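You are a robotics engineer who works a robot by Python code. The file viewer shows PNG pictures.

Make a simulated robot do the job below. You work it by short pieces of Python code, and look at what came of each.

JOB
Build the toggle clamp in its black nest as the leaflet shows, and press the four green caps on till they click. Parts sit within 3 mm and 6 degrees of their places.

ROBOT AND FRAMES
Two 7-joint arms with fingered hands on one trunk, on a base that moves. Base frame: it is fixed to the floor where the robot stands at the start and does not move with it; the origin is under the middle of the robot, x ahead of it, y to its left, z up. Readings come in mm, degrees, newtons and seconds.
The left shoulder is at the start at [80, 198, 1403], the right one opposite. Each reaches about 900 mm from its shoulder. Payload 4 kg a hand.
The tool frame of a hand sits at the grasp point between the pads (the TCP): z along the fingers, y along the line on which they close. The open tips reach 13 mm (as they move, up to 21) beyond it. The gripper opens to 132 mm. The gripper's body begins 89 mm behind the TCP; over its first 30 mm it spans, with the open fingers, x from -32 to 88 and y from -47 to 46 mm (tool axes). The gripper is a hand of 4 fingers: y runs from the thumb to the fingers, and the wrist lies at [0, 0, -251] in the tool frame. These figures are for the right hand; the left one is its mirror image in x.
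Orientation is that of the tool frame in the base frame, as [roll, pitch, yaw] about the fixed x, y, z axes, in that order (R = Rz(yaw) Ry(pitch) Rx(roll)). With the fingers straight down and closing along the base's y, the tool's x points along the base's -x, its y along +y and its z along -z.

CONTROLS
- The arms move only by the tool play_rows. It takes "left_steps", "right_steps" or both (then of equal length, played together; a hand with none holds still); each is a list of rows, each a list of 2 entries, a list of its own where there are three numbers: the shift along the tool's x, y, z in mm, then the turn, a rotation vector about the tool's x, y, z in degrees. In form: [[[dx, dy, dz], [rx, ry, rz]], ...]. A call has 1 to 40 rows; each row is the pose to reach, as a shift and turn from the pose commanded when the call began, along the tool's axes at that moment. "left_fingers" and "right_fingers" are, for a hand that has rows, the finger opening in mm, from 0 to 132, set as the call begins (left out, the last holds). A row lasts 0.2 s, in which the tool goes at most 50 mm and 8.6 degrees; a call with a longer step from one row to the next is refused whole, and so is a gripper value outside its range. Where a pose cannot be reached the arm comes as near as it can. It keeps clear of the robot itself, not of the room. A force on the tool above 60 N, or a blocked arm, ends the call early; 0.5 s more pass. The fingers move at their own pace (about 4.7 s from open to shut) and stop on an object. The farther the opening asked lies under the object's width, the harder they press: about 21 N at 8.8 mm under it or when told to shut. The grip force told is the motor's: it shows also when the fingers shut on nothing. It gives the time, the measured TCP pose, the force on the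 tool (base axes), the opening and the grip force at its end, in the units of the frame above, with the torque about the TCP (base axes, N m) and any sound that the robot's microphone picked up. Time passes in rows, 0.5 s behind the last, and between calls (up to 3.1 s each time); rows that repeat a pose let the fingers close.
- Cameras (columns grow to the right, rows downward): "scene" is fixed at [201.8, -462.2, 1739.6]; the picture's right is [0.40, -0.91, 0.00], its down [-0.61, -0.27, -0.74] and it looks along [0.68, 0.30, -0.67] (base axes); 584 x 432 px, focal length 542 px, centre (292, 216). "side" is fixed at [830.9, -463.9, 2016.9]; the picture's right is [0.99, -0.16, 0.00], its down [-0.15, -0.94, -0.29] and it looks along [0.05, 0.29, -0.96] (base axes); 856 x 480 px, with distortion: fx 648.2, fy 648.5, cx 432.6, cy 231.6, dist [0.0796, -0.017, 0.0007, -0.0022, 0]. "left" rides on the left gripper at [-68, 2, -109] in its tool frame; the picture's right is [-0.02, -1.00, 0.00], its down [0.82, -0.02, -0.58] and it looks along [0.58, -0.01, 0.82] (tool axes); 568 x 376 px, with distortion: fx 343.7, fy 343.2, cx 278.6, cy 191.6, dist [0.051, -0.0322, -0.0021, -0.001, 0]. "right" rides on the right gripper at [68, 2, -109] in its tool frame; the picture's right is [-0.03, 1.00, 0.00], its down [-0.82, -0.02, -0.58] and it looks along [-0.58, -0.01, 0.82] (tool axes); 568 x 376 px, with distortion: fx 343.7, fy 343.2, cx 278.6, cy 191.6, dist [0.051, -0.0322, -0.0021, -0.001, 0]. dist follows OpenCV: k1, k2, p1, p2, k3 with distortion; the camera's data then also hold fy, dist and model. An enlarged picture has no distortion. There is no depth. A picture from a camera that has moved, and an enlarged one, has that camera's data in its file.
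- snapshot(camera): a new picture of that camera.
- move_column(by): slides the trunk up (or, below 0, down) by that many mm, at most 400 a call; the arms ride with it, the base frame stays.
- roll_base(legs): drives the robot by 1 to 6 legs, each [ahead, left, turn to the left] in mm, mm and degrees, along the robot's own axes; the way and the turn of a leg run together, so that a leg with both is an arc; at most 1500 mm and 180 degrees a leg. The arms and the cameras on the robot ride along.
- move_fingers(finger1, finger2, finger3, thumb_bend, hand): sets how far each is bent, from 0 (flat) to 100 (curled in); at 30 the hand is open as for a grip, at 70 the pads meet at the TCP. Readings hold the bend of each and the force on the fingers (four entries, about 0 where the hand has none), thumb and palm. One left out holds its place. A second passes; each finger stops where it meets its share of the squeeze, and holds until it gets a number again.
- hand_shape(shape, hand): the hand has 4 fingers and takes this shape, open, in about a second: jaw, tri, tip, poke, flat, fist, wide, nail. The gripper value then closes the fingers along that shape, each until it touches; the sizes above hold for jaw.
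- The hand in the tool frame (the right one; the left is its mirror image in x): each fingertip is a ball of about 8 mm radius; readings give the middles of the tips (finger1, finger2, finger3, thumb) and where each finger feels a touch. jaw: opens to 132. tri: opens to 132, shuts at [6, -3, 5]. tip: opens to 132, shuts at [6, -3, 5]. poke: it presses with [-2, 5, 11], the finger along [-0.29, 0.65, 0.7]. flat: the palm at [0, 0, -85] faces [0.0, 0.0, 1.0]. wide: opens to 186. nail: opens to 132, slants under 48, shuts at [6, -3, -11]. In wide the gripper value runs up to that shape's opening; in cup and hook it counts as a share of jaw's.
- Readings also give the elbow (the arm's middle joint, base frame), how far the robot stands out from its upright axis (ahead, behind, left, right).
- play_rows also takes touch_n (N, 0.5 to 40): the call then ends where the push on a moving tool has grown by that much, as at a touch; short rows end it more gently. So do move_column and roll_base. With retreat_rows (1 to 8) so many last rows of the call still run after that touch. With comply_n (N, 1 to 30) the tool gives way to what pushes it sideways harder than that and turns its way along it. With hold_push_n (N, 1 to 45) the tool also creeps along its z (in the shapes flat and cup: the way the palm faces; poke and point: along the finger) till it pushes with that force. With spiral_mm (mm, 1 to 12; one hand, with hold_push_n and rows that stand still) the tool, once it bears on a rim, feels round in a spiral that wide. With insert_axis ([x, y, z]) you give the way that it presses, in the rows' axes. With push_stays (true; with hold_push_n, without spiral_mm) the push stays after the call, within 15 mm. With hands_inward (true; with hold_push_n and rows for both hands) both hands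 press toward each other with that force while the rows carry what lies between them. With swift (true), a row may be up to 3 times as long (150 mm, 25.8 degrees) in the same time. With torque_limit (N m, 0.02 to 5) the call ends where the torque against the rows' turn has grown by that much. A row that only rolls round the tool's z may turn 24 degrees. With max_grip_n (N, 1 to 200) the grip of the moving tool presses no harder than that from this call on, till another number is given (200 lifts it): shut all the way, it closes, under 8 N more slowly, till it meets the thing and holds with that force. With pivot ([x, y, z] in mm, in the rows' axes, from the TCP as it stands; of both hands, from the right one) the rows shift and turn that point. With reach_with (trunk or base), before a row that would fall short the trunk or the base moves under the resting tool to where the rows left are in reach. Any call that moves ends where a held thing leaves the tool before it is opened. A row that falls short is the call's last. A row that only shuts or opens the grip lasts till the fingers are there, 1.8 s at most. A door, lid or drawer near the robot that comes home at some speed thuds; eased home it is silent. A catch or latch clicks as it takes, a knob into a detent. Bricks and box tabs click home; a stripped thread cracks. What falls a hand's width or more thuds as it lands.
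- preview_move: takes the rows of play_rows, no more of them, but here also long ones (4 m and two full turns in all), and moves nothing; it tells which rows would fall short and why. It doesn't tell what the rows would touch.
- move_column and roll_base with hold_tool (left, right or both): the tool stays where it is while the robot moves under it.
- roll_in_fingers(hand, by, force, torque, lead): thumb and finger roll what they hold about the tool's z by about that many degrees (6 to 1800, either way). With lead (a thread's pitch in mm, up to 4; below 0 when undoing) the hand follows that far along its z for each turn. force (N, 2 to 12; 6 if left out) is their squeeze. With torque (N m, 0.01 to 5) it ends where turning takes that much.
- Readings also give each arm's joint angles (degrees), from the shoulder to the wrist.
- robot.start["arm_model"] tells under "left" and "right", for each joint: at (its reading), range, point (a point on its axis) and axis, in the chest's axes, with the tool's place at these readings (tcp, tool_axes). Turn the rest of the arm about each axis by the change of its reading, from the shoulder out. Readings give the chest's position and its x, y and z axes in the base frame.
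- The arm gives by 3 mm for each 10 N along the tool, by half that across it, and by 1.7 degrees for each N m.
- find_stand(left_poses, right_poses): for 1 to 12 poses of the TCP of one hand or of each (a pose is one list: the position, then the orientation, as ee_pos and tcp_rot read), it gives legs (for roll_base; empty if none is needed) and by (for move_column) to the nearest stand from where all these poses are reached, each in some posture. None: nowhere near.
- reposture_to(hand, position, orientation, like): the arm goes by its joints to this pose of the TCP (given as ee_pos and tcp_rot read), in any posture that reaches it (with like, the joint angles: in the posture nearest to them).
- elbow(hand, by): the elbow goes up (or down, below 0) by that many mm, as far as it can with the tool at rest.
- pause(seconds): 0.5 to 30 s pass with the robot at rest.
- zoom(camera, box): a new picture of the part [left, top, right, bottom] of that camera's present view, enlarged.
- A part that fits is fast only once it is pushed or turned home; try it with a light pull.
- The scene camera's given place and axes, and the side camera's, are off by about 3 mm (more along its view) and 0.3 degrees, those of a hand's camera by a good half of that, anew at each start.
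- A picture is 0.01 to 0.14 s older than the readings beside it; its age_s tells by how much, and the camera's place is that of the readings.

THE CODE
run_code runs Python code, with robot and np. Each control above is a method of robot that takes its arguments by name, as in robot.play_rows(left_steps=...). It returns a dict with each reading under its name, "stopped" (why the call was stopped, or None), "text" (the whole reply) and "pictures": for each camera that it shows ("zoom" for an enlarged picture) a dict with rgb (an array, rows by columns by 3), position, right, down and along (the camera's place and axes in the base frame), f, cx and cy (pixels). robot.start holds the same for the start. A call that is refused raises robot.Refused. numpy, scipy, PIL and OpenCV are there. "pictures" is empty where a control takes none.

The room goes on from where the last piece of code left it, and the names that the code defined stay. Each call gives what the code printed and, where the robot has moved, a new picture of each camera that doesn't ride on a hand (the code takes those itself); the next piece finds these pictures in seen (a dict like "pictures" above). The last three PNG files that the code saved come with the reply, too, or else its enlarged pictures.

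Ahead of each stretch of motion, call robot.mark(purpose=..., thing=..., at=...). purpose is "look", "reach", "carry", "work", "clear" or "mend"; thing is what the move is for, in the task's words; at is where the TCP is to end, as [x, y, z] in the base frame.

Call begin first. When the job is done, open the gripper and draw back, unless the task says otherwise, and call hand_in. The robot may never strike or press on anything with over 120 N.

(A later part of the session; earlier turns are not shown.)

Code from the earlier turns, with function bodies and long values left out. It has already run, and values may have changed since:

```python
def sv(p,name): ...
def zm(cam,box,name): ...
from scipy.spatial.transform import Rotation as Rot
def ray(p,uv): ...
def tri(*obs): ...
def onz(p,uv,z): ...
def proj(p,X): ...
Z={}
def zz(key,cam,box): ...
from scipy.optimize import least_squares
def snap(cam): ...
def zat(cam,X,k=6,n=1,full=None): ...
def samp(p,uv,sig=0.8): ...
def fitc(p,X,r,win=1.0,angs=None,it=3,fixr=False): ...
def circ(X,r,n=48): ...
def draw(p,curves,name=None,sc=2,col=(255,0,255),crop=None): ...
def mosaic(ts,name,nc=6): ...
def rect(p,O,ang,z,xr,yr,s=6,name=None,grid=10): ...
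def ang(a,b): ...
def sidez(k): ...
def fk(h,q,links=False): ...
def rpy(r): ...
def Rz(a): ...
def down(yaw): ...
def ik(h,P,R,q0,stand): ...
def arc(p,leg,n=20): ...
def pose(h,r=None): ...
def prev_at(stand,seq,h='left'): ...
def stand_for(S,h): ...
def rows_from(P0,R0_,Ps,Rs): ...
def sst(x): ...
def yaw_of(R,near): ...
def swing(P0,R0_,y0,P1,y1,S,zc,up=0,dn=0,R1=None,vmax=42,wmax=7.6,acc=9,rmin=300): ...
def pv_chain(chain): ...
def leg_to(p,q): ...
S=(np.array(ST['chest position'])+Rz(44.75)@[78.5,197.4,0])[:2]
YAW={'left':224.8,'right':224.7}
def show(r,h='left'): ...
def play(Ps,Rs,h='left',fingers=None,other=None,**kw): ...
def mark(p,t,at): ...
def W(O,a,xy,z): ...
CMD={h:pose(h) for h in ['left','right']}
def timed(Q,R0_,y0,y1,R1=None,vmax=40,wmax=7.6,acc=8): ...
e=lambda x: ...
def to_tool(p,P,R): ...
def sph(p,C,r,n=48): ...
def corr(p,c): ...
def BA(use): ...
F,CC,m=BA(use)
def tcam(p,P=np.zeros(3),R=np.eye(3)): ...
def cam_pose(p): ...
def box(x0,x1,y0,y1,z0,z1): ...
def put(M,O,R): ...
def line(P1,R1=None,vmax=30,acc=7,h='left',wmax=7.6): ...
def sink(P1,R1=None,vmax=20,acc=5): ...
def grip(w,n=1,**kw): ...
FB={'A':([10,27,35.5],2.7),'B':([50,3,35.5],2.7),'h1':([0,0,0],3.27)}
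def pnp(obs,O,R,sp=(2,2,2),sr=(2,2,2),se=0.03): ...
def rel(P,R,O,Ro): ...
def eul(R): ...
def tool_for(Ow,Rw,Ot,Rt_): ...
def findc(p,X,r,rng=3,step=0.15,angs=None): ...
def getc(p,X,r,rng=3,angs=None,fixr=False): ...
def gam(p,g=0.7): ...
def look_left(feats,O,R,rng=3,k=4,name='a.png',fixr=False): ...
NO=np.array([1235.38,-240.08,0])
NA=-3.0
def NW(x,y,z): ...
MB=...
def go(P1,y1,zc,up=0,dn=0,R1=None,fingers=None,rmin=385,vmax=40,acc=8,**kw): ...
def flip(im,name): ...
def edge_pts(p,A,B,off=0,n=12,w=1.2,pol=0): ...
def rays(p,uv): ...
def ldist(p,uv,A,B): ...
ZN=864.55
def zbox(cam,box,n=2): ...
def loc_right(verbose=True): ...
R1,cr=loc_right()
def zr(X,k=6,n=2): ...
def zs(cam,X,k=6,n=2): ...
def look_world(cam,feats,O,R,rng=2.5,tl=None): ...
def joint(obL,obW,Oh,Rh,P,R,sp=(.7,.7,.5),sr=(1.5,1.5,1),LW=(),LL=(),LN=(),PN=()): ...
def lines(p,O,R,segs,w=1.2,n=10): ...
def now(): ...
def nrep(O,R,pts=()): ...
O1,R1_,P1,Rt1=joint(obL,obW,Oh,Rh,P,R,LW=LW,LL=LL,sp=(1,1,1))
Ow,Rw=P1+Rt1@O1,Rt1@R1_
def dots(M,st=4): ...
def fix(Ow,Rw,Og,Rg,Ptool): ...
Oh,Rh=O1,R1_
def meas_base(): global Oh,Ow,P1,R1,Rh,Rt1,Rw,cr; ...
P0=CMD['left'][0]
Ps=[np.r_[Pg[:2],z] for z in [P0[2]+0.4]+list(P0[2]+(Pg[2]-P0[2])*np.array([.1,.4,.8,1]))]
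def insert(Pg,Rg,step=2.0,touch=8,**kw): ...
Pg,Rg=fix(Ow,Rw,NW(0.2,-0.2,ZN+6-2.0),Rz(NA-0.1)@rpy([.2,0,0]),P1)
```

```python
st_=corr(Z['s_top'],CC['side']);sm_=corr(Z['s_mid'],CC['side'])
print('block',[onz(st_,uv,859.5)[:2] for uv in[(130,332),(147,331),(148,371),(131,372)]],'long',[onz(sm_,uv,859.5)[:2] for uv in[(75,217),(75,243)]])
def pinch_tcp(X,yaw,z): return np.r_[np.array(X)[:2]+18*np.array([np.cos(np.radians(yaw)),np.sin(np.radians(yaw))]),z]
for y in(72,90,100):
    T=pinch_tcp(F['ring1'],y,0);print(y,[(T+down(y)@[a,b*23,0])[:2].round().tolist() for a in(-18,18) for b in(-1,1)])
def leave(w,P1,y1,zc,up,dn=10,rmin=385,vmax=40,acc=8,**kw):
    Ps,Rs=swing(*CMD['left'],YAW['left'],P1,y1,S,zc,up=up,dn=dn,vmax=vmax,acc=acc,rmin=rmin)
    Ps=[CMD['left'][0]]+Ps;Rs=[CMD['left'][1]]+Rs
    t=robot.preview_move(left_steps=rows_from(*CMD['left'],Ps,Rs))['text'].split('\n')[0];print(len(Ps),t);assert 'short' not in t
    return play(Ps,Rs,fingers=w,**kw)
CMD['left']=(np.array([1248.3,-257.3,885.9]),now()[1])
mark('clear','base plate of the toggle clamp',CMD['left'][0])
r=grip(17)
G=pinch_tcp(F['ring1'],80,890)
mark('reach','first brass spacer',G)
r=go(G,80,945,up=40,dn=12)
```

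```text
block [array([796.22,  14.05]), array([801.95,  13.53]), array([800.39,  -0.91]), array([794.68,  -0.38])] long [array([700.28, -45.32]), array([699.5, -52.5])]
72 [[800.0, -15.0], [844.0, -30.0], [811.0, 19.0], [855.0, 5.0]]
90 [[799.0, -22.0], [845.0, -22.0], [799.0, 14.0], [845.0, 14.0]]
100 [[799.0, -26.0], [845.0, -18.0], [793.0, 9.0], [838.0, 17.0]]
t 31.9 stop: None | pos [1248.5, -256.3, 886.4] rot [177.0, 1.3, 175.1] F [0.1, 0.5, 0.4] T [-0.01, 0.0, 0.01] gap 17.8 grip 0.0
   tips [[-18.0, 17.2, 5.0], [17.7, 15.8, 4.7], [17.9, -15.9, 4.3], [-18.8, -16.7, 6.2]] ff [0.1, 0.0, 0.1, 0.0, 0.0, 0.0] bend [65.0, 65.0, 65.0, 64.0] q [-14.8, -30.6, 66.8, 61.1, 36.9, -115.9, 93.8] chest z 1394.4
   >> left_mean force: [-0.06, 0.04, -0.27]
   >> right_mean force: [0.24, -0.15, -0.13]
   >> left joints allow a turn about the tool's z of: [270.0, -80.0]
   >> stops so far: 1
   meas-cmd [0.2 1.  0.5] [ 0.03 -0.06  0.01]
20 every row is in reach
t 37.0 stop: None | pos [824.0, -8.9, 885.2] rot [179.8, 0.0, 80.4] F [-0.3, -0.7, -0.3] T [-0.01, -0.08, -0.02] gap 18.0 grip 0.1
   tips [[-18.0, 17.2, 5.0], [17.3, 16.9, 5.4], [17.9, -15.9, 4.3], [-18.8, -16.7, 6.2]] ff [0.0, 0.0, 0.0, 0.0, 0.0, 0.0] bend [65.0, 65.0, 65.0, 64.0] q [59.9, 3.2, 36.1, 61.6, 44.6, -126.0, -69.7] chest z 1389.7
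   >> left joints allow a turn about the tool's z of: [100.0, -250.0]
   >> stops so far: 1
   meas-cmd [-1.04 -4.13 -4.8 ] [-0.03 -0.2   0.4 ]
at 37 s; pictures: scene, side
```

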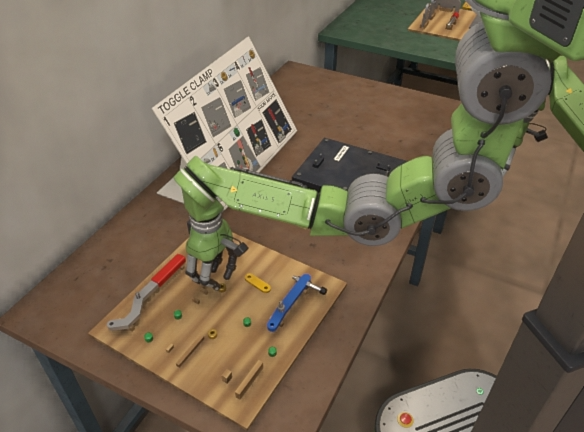

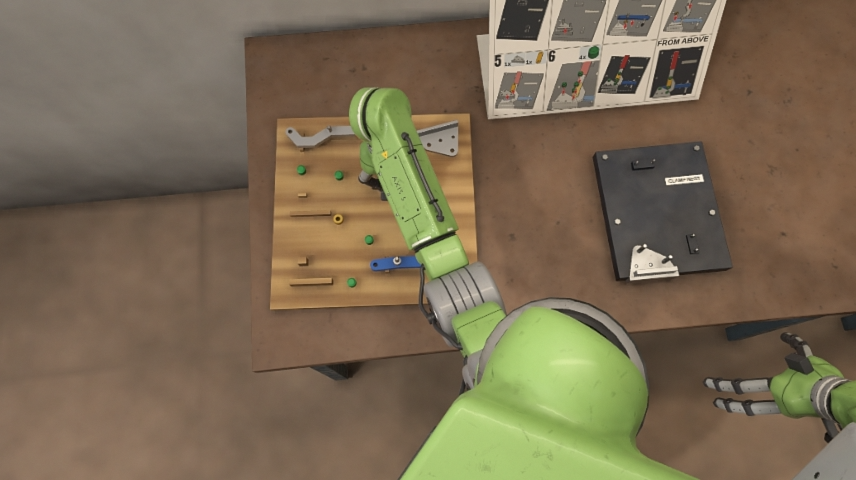

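```python
L1=snap('left');P,R=cam_pose(L1);print('rest pose',P,eul(R),'cmd',CMD['left'][0])
R1,cr=loc_right();tl=[]
def tri_circle(X,r0_,cams=('side','scene','right'),tl=None,rng=2):
    ob=[];X=np.array(X,float)
    for cam in cams:
        p=zr(X) if cam=='right' else zs(cam,X,n=3)
        Xc,r_,e_,uv=getc(p,X,r0_,0.7 if cam=='right' and len(ob)>1 else rng,fixr=True);ob.append((p,uv))
        if len(ob)>1: X=tri(*ob)[0]
        if tl is not None: tl.append(draw(gam(p),[circ(Xc,r_)],sc=3,crop=(uv[0],uv[1],45)))
    return tri(*ob)
PA,e1=tri_circle(NW(10,27,906.3),2.7,tl=tl);PB,e2=tri_circle(NW(50,3,906.3),2.7,tl=tl)
nf=lambda X:Rz(NA).T@(X-NO)
print('A',PA,nf(PA),e1,'B',PB,nf(PB),e2);mosaic(tl,'a.png',3)
p=zat('left',F['ring1'],k=2.5,full=L1,n=2);X,r_,e_,uv=getc(p,F['ring1'],7.7,rng=3);print(X,r_,e_,X-F['ring1']);draw(gam(p),[circ(X,r_),circ(X-[0,0,10],8)],'b.png')
sv(zs('side',NW(30,0,880),k=5,n=1),'c.png')
```

```text
rest pose [822.21  -8.28 886.09] [179.85   0.13  80.36] cmd [825.04  -4.77 890.  ]
   right loc 10 [ 0.25 -1.3  -0.71  0.04  0.08  0.04] cost 11.8
A [1246.97 -213.83  907.13] [ 10.2   26.82 907.13] 0.22 B [1285.63 -239.98  907.05] [ 50.17   2.73 907.05] 0.08
[821.65 -21.8  859.46] 8.071844208146889 0.0659517040642558 [-0.27  0.69  0.  ]
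at 37 s; pictures: a.png, b.png, c.png
```

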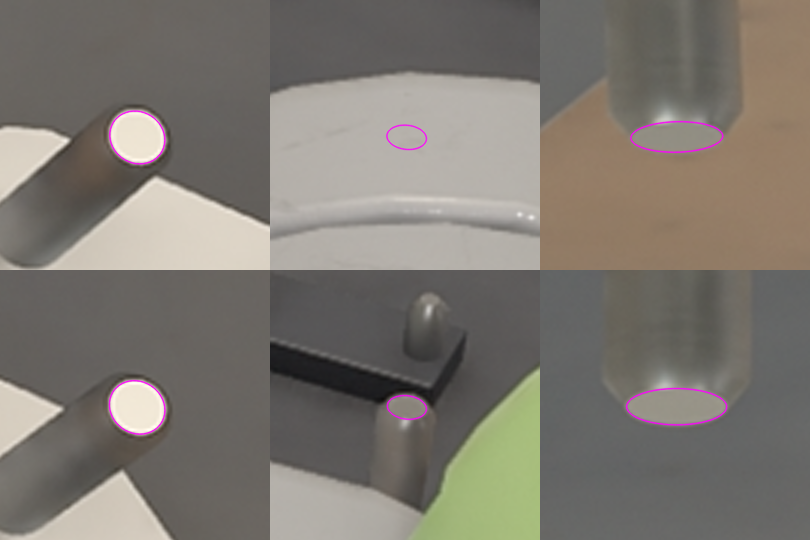

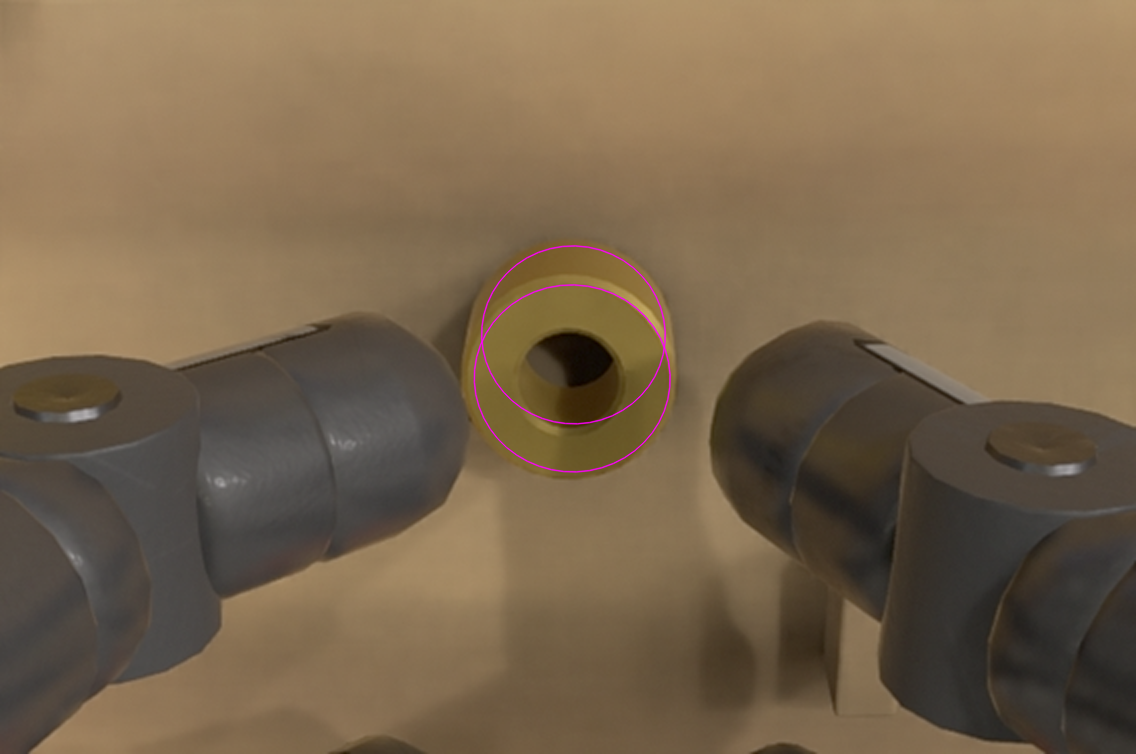

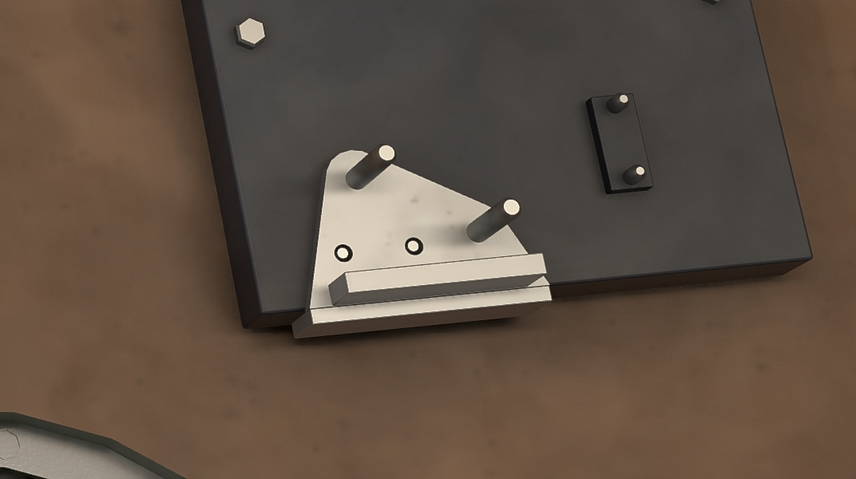

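```python
ZN=865.5;ZB=849.5
CMD['left']=(np.array([823.8,-8.2,887.7]),rpy([179.9,0.05,80.3]))
G=pinch_tcp(F['ring1'],74,ZB+13.2+2.5)
mark('reach','first brass spacer',G)
r=play(*sink(G,down(74),vmax=7,acc=3),fingers=28)
def ring_in_tool(zt,name='a.png',guess=(-18,0),r0_=8.1,k=3):
    full=tcam(snap('left'));X0=np.array([*guess,zt]);p=tcam(zat('left',X0,k=k,full=full,n=2))
    X,r_,e_,uv=getc(p,X0,r0_,rng=3);print('   in tool',X,'r %.2f e %.3f'%(r_,e_));return p,X,r_,uv
P,R=now();print(P,eul(R));zt=P[2]-859.46
p,X,r_,uv=ring_in_tool(zt,r0_=4.4)
draw(gam(p),dots([circ(X,r_),circ(X+[0,0,.5],8.8),circ(X+[0,0,9.5],8.8)]),'a.png')
sv(zs('scene',F['ring1']+[0,10,5],n=1),'b.png')
```

```text
t 38.5 stop: None | pos [825.8, -6.8, 864.6] rot [-179.9, 0.0, 74.0] F [0.7, 0.5, 2.3] T [0.04, 0.05, -0.05] gap 26.5 grip 0.1
   tips [[-17.1, 21.7, 4.7], [17.9, 21.5, 4.8], [17.6, -21.5, 5.0], [-18.5, -21.7, 6.7]] ff [0.0, 0.1, 2.5, 0.0, 0.0, 0.0] bend [62.0, 62.0, 62.0, 62.0] q [59.4, 5.3, 31.8, 60.7, 41.4, -120.9, -78.8] chest z 1389.8
   >> left_touch: [-, -, [11.9, -27.2, 5.1], -]
   >> left joints allow a turn about the tool's z of: [90.0, -260.0]
   >> stops so far: 1
   meas-cmd [-1.08 -1.61 -0.6 ] [0.03 0.1  0.  ]
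[826.11  -5.94 864.65] [-179.94    0.02   73.95]
   in tool [-17.81   1.87   5.19] r 4.28 e 0.053
at 39 s; pictures: scene, side, a.png, b.png
```

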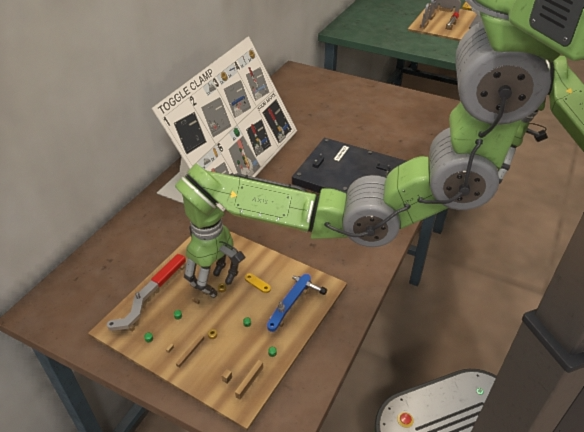

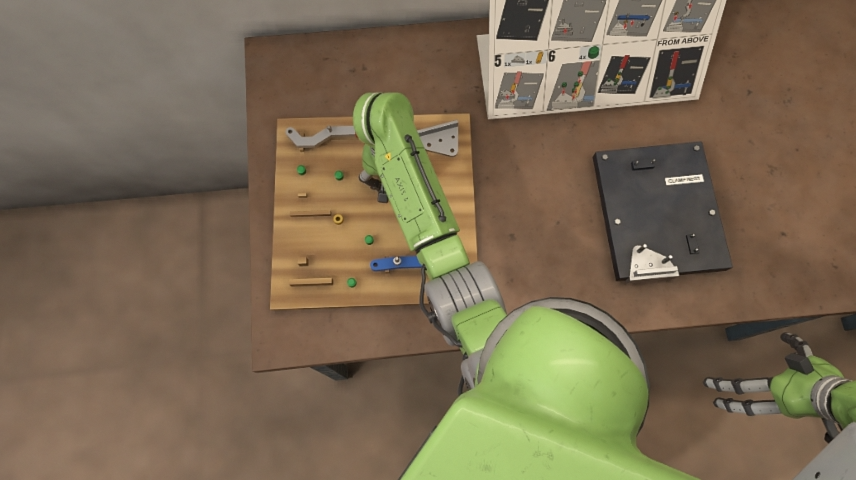

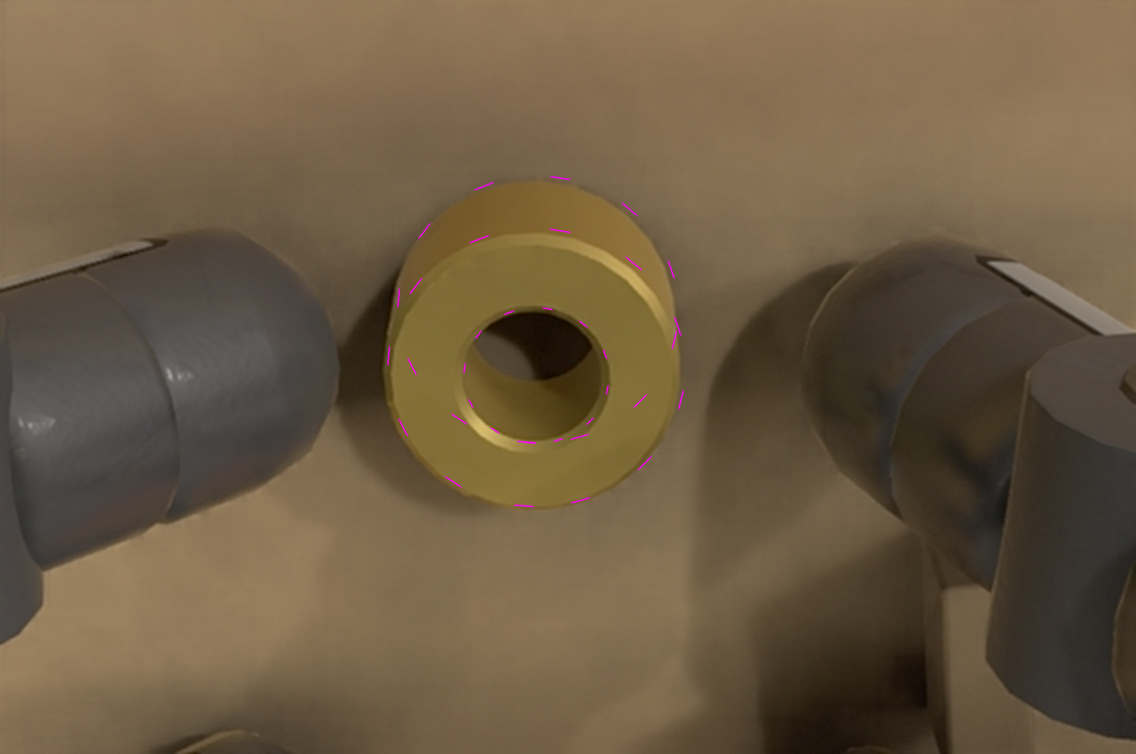

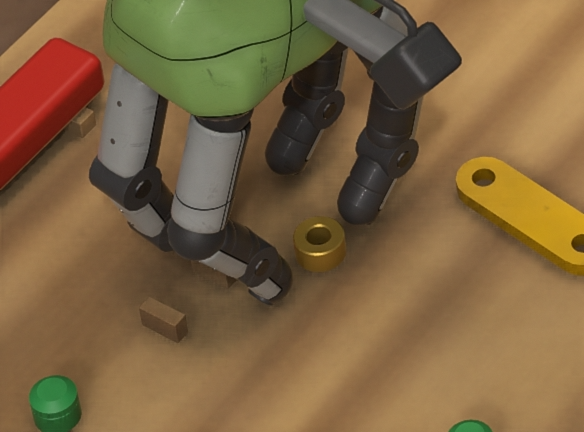

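```python
Pc,Rc=CMD['left'];G=Pc+Rc@[0.1,1.8,1.3]
mark('reach','first brass spacer',G)
r=play([G+[0,0,.8],G,G,G],[Rc]*4,fingers=0,max_grip_n=8)
P,R=now();print(P,eul(R));zt=P[2]-859.46
p,X,r_,uv=ring_in_tool(zt,r0_=4.4)
draw(gam(p),dots([circ(X,r_),circ(X+[0,0,.5],8.8),circ(X+[0,0,9.5],8.8)]),'a.png')
sv(zs('scene',F['ring1']+[0,10,5],n=1),'b.png');sv(snap('left'),'c.png')
```

```text
t 39.8 stop: None | pos [828.5, -6.3, 863.6] rot [-179.9, 0.0, 74.0] F [0.9, 0.3, 4.8] T [0.08, -0.04, -0.01] gap 7.9 grip 3.8
   tips [[-17.4, 17.2, 4.5], [18.5, 6.9, 5.8], [17.3, -8.7, 4.5], [-19.4, -16.2, 4.7]] ff [0.6, 4.4, 0.0, 0.0, 0.7, 0.1] bend [65.0, 70.0, 70.0, 66.0] q [59.2, 4.9, 32.0, 60.9, 41.5, -120.9, -78.5] chest z 1390.8
   >> left_mean force: [-0.38, -0.14, 4.71]
   >> left_touch: [[-18.3, 10.0, 4.8], [18.7, 4.7, 14.1], -, [-17.7, -7.6, 6.0]]
   >> right_mean force: [0.18, 0.17, -0.14]
   >> left joints allow a turn about the tool's z of: [90.0, -260.0]
   >> stops so far: 1
   meas-cmd [-0.13 -0.71 -0.3 ] [0.03 0.1  0.  ]
[828.28  -6.31 863.74] [-179.95    0.03   73.95]
   in tool [-16.25   0.87   4.28] r 4.25 e 0.068
at 40 s; pictures: scene, side, a.png, b.png, c.png
```

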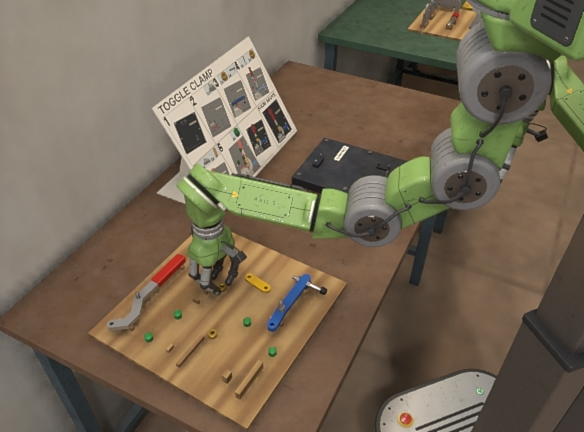

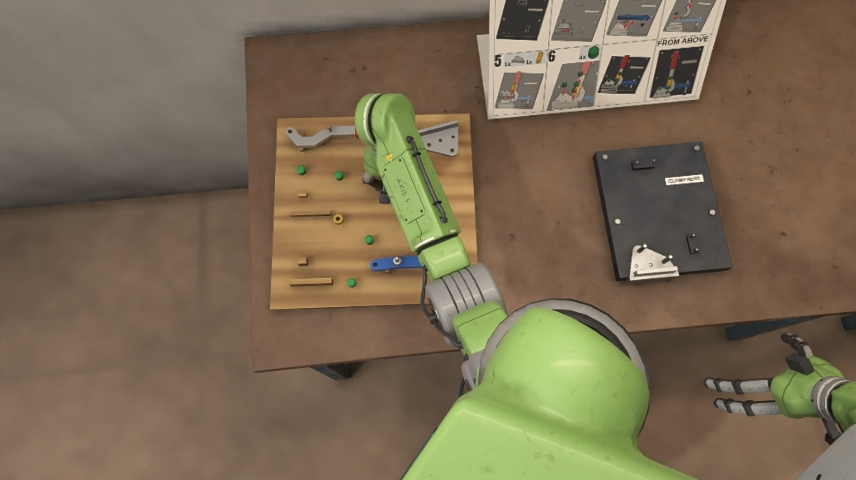

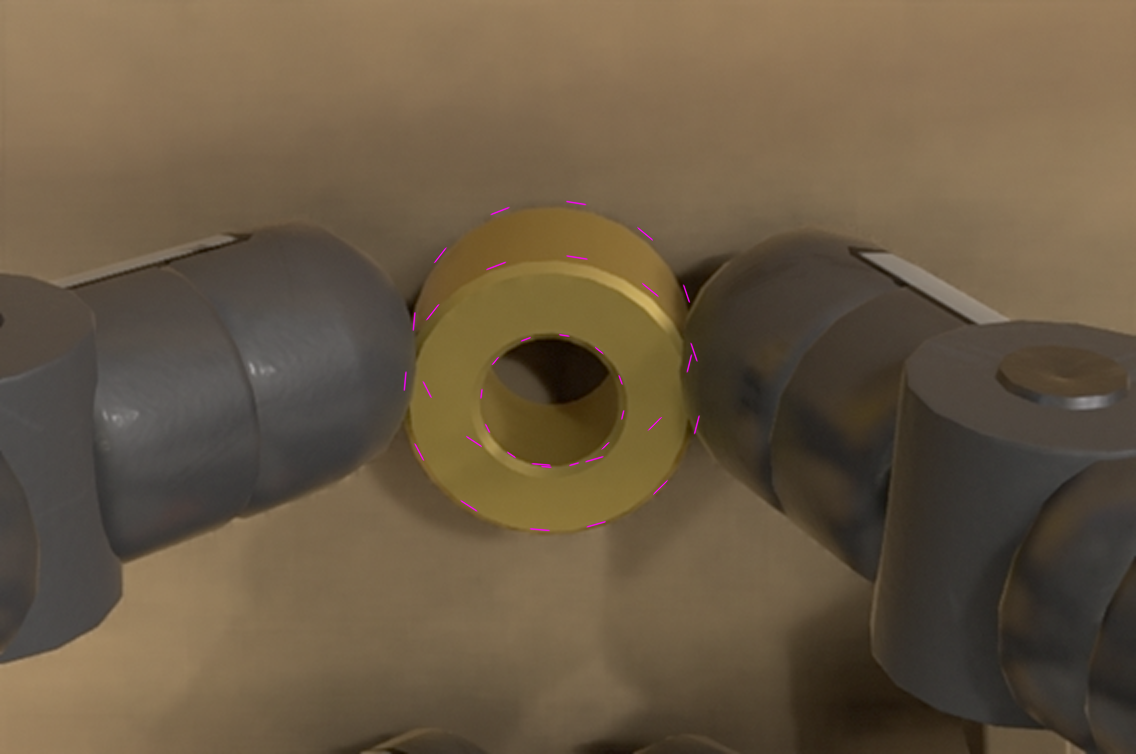

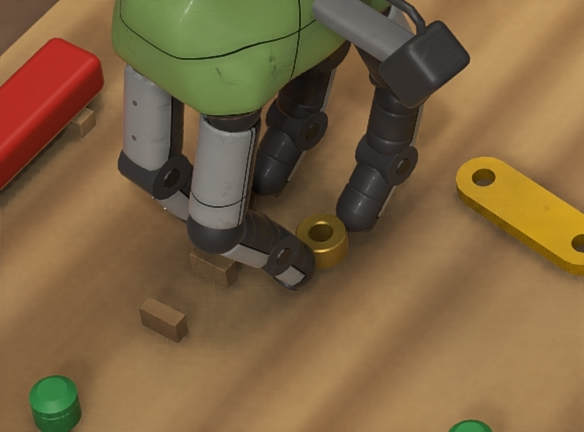

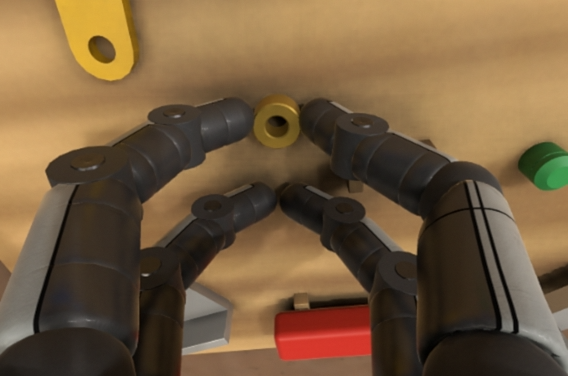

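```python
mark('carry','first brass spacer',pinch_tcp(PB,72,887))
r=play(*line(CMD['left'][0]+[0,0,16],vmax=7,acc=3))
p,X,r_,uv=ring_in_tool(zt,r0_=4.3)
draw(gam(p),dots([circ(X,r_),circ(X+[0,0,.5],8.8),circ(X+[0,0,9.5],8.8)]),'a.png')
sv(zs('scene',F['ring1']+[0,10,12],n=1),'b.png')
```

```text
t 41.2 stop: None | pos [826.7, -6.6, 880.8] rot [-179.9, 0.1, 74.1] F [-0.1, 0.3, -0.8] T [-0.01, 0.02, 0.02] gap 8.7 grip 7.8
   tips [[-17.0, 15.0, 5.1], [17.7, 5.1, 4.5], [18.4, -5.8, 4.1], [-18.8, -13.3, 4.7]] ff [6.6, 0.0, 0.0, 0.1, 6.6, 0.1] bend [66.0, 71.0, 71.0, 66.0] q [59.2, 4.0, 34.5, 61.5, 43.5, -124.4, -76.4] chest z 1390.7
   >> left_touch: [[-18.8, 10.0, 5.5], -, -, [-18.1, -6.8, 5.3]]
   >> left joints allow a turn about the tool's z of: [100.0, -260.0]
   >> stops so far: 1
   meas-cmd [-1.93 -1.01  0.9 ] [-0.07  0.12  0.1 ]
   in tool [-15.83   1.02   4.28] r 4.31 e 0.066
at 41 s; pictures: scene, side, a.png, b.png
```

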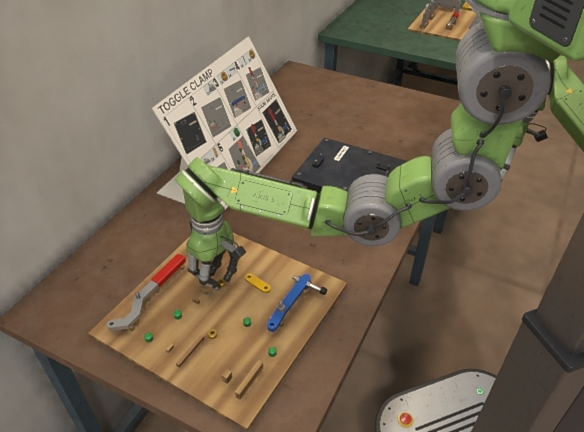

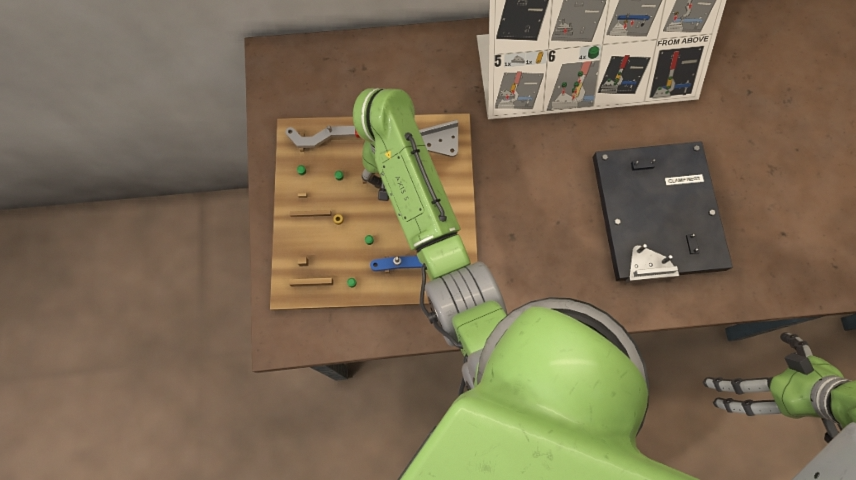

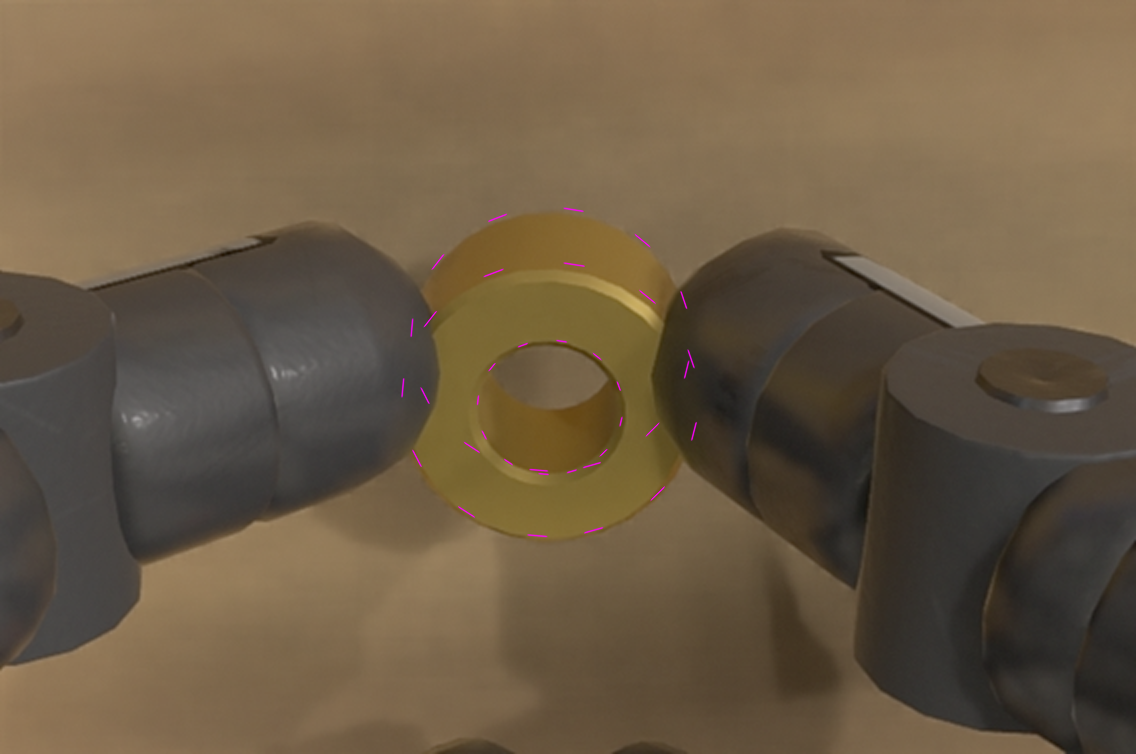

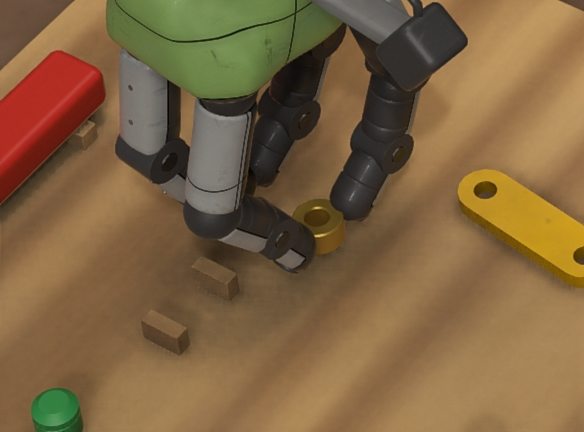

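```python
CMD['left']=(CMD['left'][0]+[-0.8,-0.9,-0.1],Rot.from_rotvec(np.radians([0,0.08,0])).as_matrix()@CMD['left'][1])
Xr=np.array([-15.8,1.15,14.3])
G=PB+[0,0,8]-down(74)@Xr
r=go(G,74,940,dn=6,vmax=40,acc=6)
def meas_ring(PP,guess,zt=4.3):
    global R1,cr
    P,R=now();print('tcp',P,eul(R))
    p,X,r_,uv=ring_in_tool(zt,r0_=4.3,guess=guess[:2]);Xp=R.T@(PP-P);print('pin in tool',Xp)
    draw(gam(p),dots([circ(X,r_),circ(X+[0,0,.5],8.8),circ(X+[0,0,9.5],8.8),circ(X+[0,0,9.5],4.25),circ(Xp,2.7)]),'a.png')
    R1,cr=loc_right();Xw=P+R@X;pr=zr((Xw+PP)/2,k=5)
    M=[circ([*PP[:2],Xw[2]-.5],8.8),circ([*PP[:2],Xw[2]-9.5],8.8),circ([*PP[:2],Xw[2]],4.5),circ(PP,2.7)]
    flip(draw(gam(pr),dots(M)),'b.png');pc=zs('scene',PP,n=3);uv=proj(pc,Xw);draw(gam(pc),dots(M),'c.png',sc=4,crop=(uv[0],uv[1],90))
    return P,R,p,X,pr,pc
P,R,p,X,pr,pc=meas_ring(PB,Xr)
```

```text
21 every row is in reach
t 45.8 stop: None | pos [1290.6, -223.7, 930.1] rot [-179.9, 0.1, 74.1] F [-0.4, -0.7, 0.0] T [-0.01, -0.03, -0.02] gap 8.7 grip 7.7
   tips [[-17.0, 15.0, 5.1], [17.7, 5.1, 4.5], [18.4, -5.8, 4.1], [-18.8, -13.3, 4.7]] ff [6.7, 0.1, 0.1, 0.0, 6.7, 0.1] bend [66.0, 71.0, 71.0, 66.0] q [-12.7, -13.9, 63.8, 53.3, 46.8, -129.7, -1.1] chest z 1390.0
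   >> left_touch: [[-18.0, 10.8, 5.4], -, -, [-18.5, -7.1, 4.9]]
   >> left joints allow a turn about the tool's z of: [190.0, -180.0]
   >> stops so far: 1
   meas-cmd [1.72 0.77 0.75] [-0.07  0.12  0.1 ]
tcp [1291.21 -223.33  929.77] [-179.91    0.05   74.04]
   in tool [-15.28   1.15   4.3 ] r 4.53 e 0.060
pin in tool [-17.52  -0.75  22.73]
   right loc 8 [-0.44 -2.27  0.1  -0.03  0.22  0.  ] cost 15.1
at 46 s; pictures: scene, side, a.png, b.png, c.png
```

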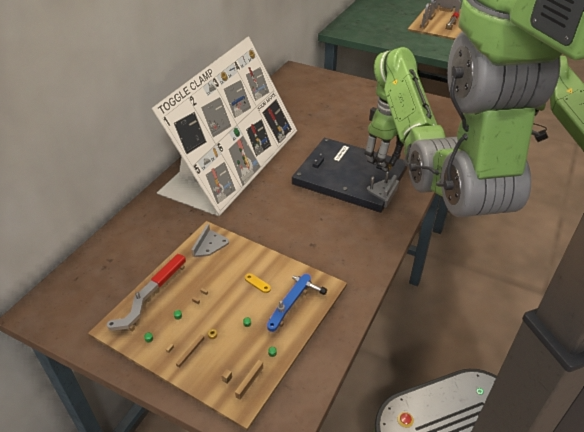

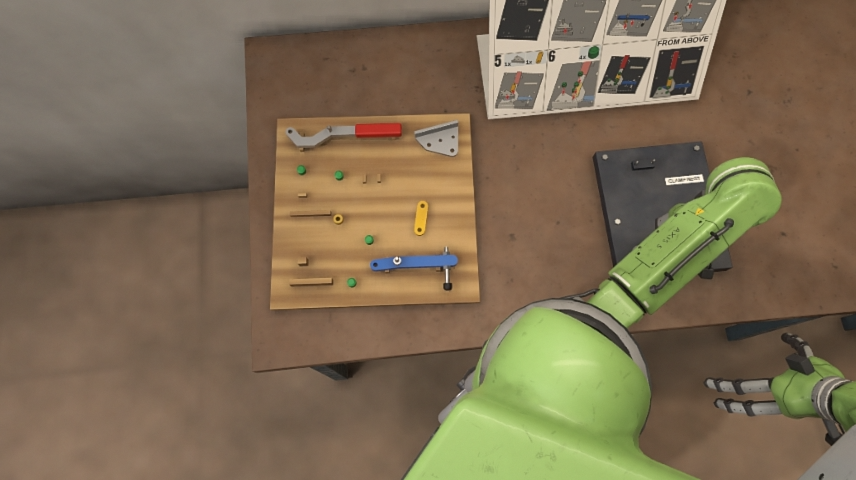

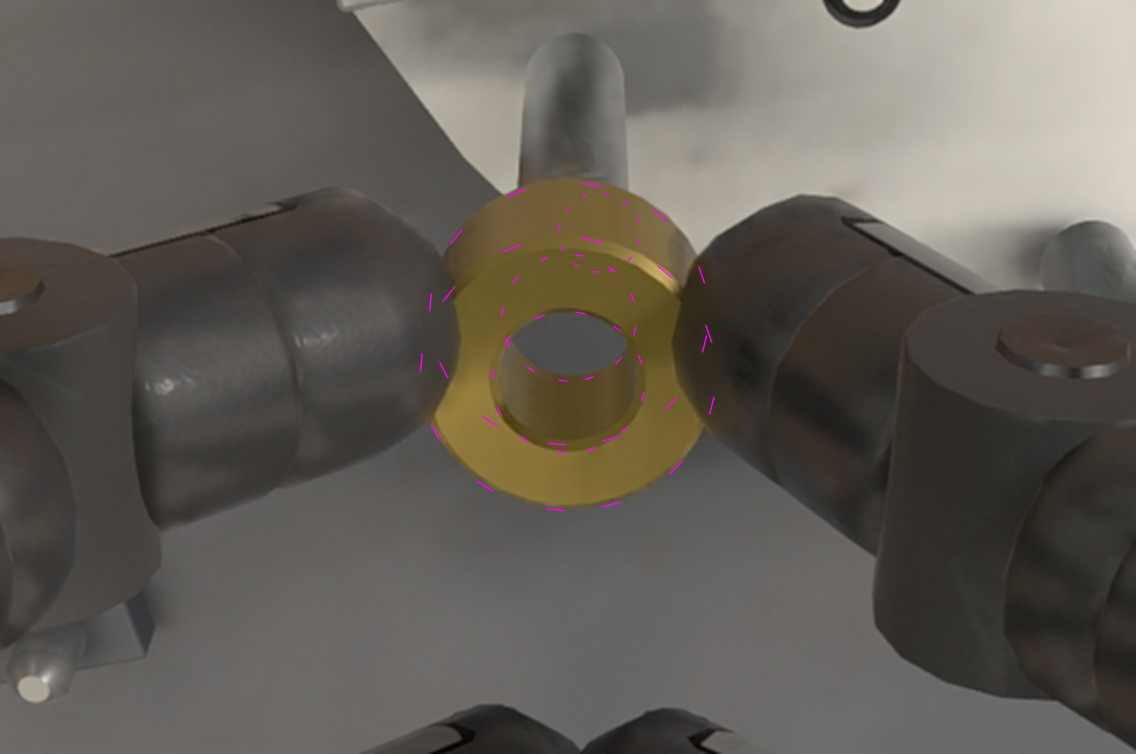

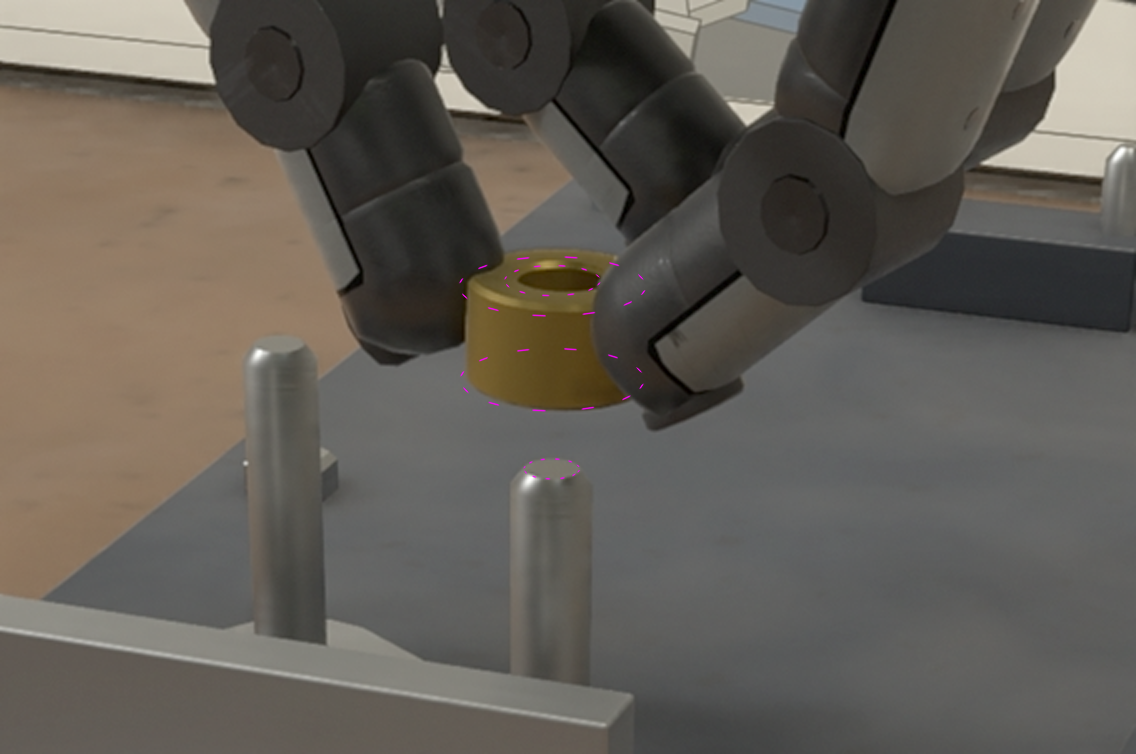

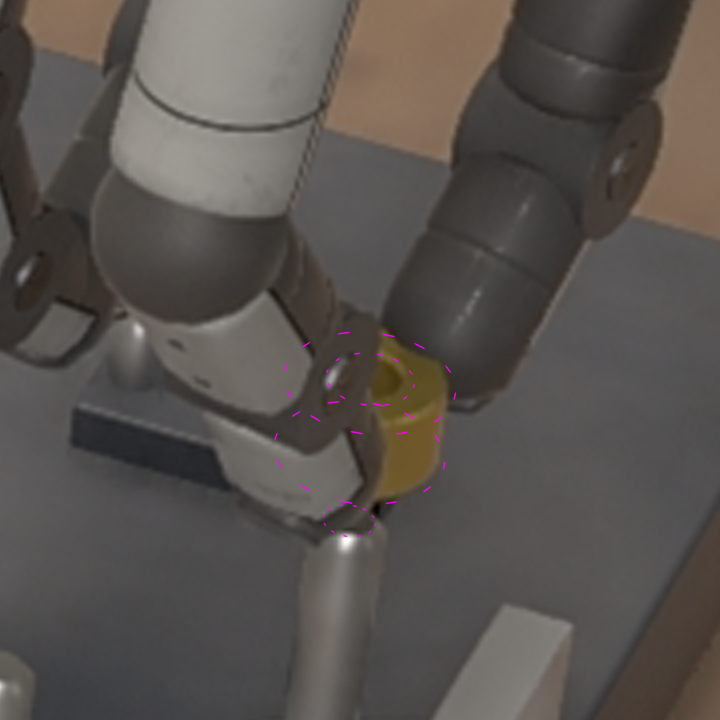

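```python
WF={'n1':(F['n1'],1.9),'n2':(F['n2'],1.9),'g1':(F['g1'],1.4),'g2':(F['g2'],1.4),'g3':(F['g3'],1.4),'g4':(F['g4'],1.4),'A':(PA,2.7),'B':(PB,2.7)}
def loc_left(keys,P,R,cyl=(),name='a.png',rng=3):
    O,Ro=rel(P,R,np.zeros(3),np.eye(3));ob=look_left({k:WF[k] for k in keys},O,Ro,rng=rng,name=name,k=5) if keys else {}
    rv=lambda v:Rot.from_rotvec(np.radians(v)).as_matrix();LN=[]
    def f(v):
        P1,R1_=P+v[:3],rv(v[3:])@R;o=[]
        for p,uv,X in ob.values(): c,d=ray(p,uv);o+=list(np.cross(R1_.T@(X-P1)-c,d)/0.1)
        for p,uv,A,B,off in LN: o+=list((ldist(p,uv,R1_.T@(A-P1),R1_.T@(B-P1))-off)/0.4)
        return np.r_[o,v[:3]/0.9,v[3:]/0.12]
    s=least_squares(f,np.zeros(6),loss='soft_l1')
    if cyl:
        O,Ro=rel(P+s.x[:3],rv(s.x[3:])@R,np.zeros(3),np.eye(3));full=tcam(snap('left'))
        for A,B in cyl:
            p=tcam(zat('left',O+Ro@((A+B)/2),k=4,full=full,n=2));LN+=lines(p,O,Ro,[(A,B,4)],w=1.0 if keys else 1.8)
        s=least_squares(f,s.x,loss='soft_l1')
    print('   left loc',s.x,'cost %.1f'%s.cost);return P+s.x[:3],rv(s.x[3:])@R
sv(snap('left'),'b.png')
P1,Rt1=loc_left(['n1','n2','g1'],P,R,cyl=[(PB-[0,0,33],PB-[0,0,10])])
print(P1,eul(Rt1),'cmd',CMD['left'][0],'pin in tool',Rt1.T@(PB-P1))
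Xc,r_,e_,uvr=getc(pr,P1+Rt1@X,4.2,rng=1.5,fixr=True)
Xw,e_=tri((pr,uvr),(tcam(p,P1,Rt1),proj(p,X)));print('ring top',Xw,e_,Xw-PB,'in tool',Rt1.T@(Xw-P1))
flip(draw(gam(pr),dots([circ(Xw,4.25),circ(Xw,8.8),circ(Xw-[0,0,9],8.8)]),sc=4,crop=(uvr[0],uvr[1]-30,90)),'c.png')
```

```text
n1 d [2.65 0.58 0.  ] r 1.90 e 0.008
    n2 d [2.31 0.56 0.  ] r 1.89 e 0.011
    g1 d [-1.73 -1.35  0.  ] r 1.44 e 0.134
   left loc [-2.81 -2.02  7.07 -0.03 -0.88  0.29] cost 29.8
[1288.4  -225.34  936.84] [179.24  -0.16  74.33] cmd [1288.88 -224.47  929.35] pin in tool [-14.92   0.89  29.76]
ring top [1284.78 -240.81  932.71] 0.7 [-0.85 -0.83 25.65] in tool [-15.88   0.63   4.1 ]
at 46 s; pictures: b.png, a.png, c.png
```

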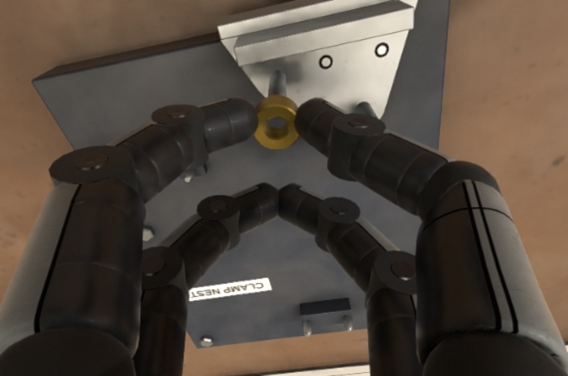

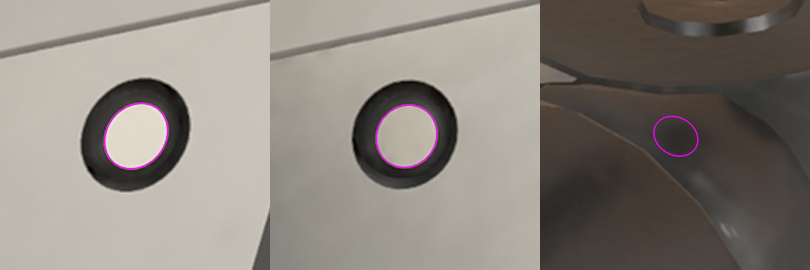

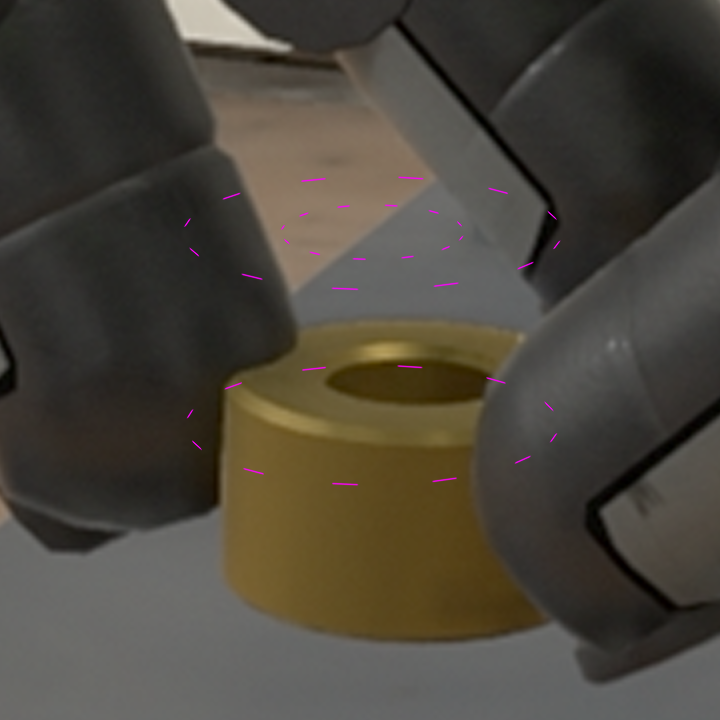

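```python
P1,Rt1=loc_left(['n1','n2','g2','g3','g4'],P+[-1.2,0,.5],R,cyl=[(PB-[0,0,33],PB-[0,0,10])],rng=2)
print(P1,eul(Rt1),'cmd',CMD['left'][0],'pin in tool',Rt1.T@(PB-P1))
Xc,r_,e_,uvr=getc(pr,P1+Rt1@X,4.2,rng=1.5,fixr=True)
Xw,e_=tri((pr,uvr),(tcam(p,P1,Rt1),proj(p,X)));print('ring top',Xw,e_,Xw-PB,'in tool',Rt1.T@(Xw-P1))
flip(draw(gam(pr),dots([circ(Xw,4.25),circ(Xw,8.8),circ(Xw-[0,0,9],8.8)]),sc=4,crop=(uvr[0],uvr[1]-30,90)),'c.png')
```

```text
n1 d [1.34 0.74 0.  ] r 1.90 e 0.002
    n2 d [1.07 0.7  0.  ] r 1.90 e 0.009
    g2 d [-0.05  0.51  0.  ] r 1.42 e 0.020
    g3 d [ 0.35 -1.51  0.  ] r 1.50 e 0.066
    g4 d [-0.   -1.35  0.  ] r 1.41 e 0.055
   left loc [-0.89 -1.34  1.82 -0.02  0.01 -0.15] cost 4.4
[1289.13 -224.66  932.09] [-179.91    0.07   73.9 ] cmd [1288.88 -224.47  929.35] pin in tool [-15.65   0.93  25.05]
ring top [1285.36 -240.12  928.12] 0.64 [-0.26 -0.14 21.06] in tool [-15.89   0.68   3.99]
at 46 s; pictures: a.png, c.png
```

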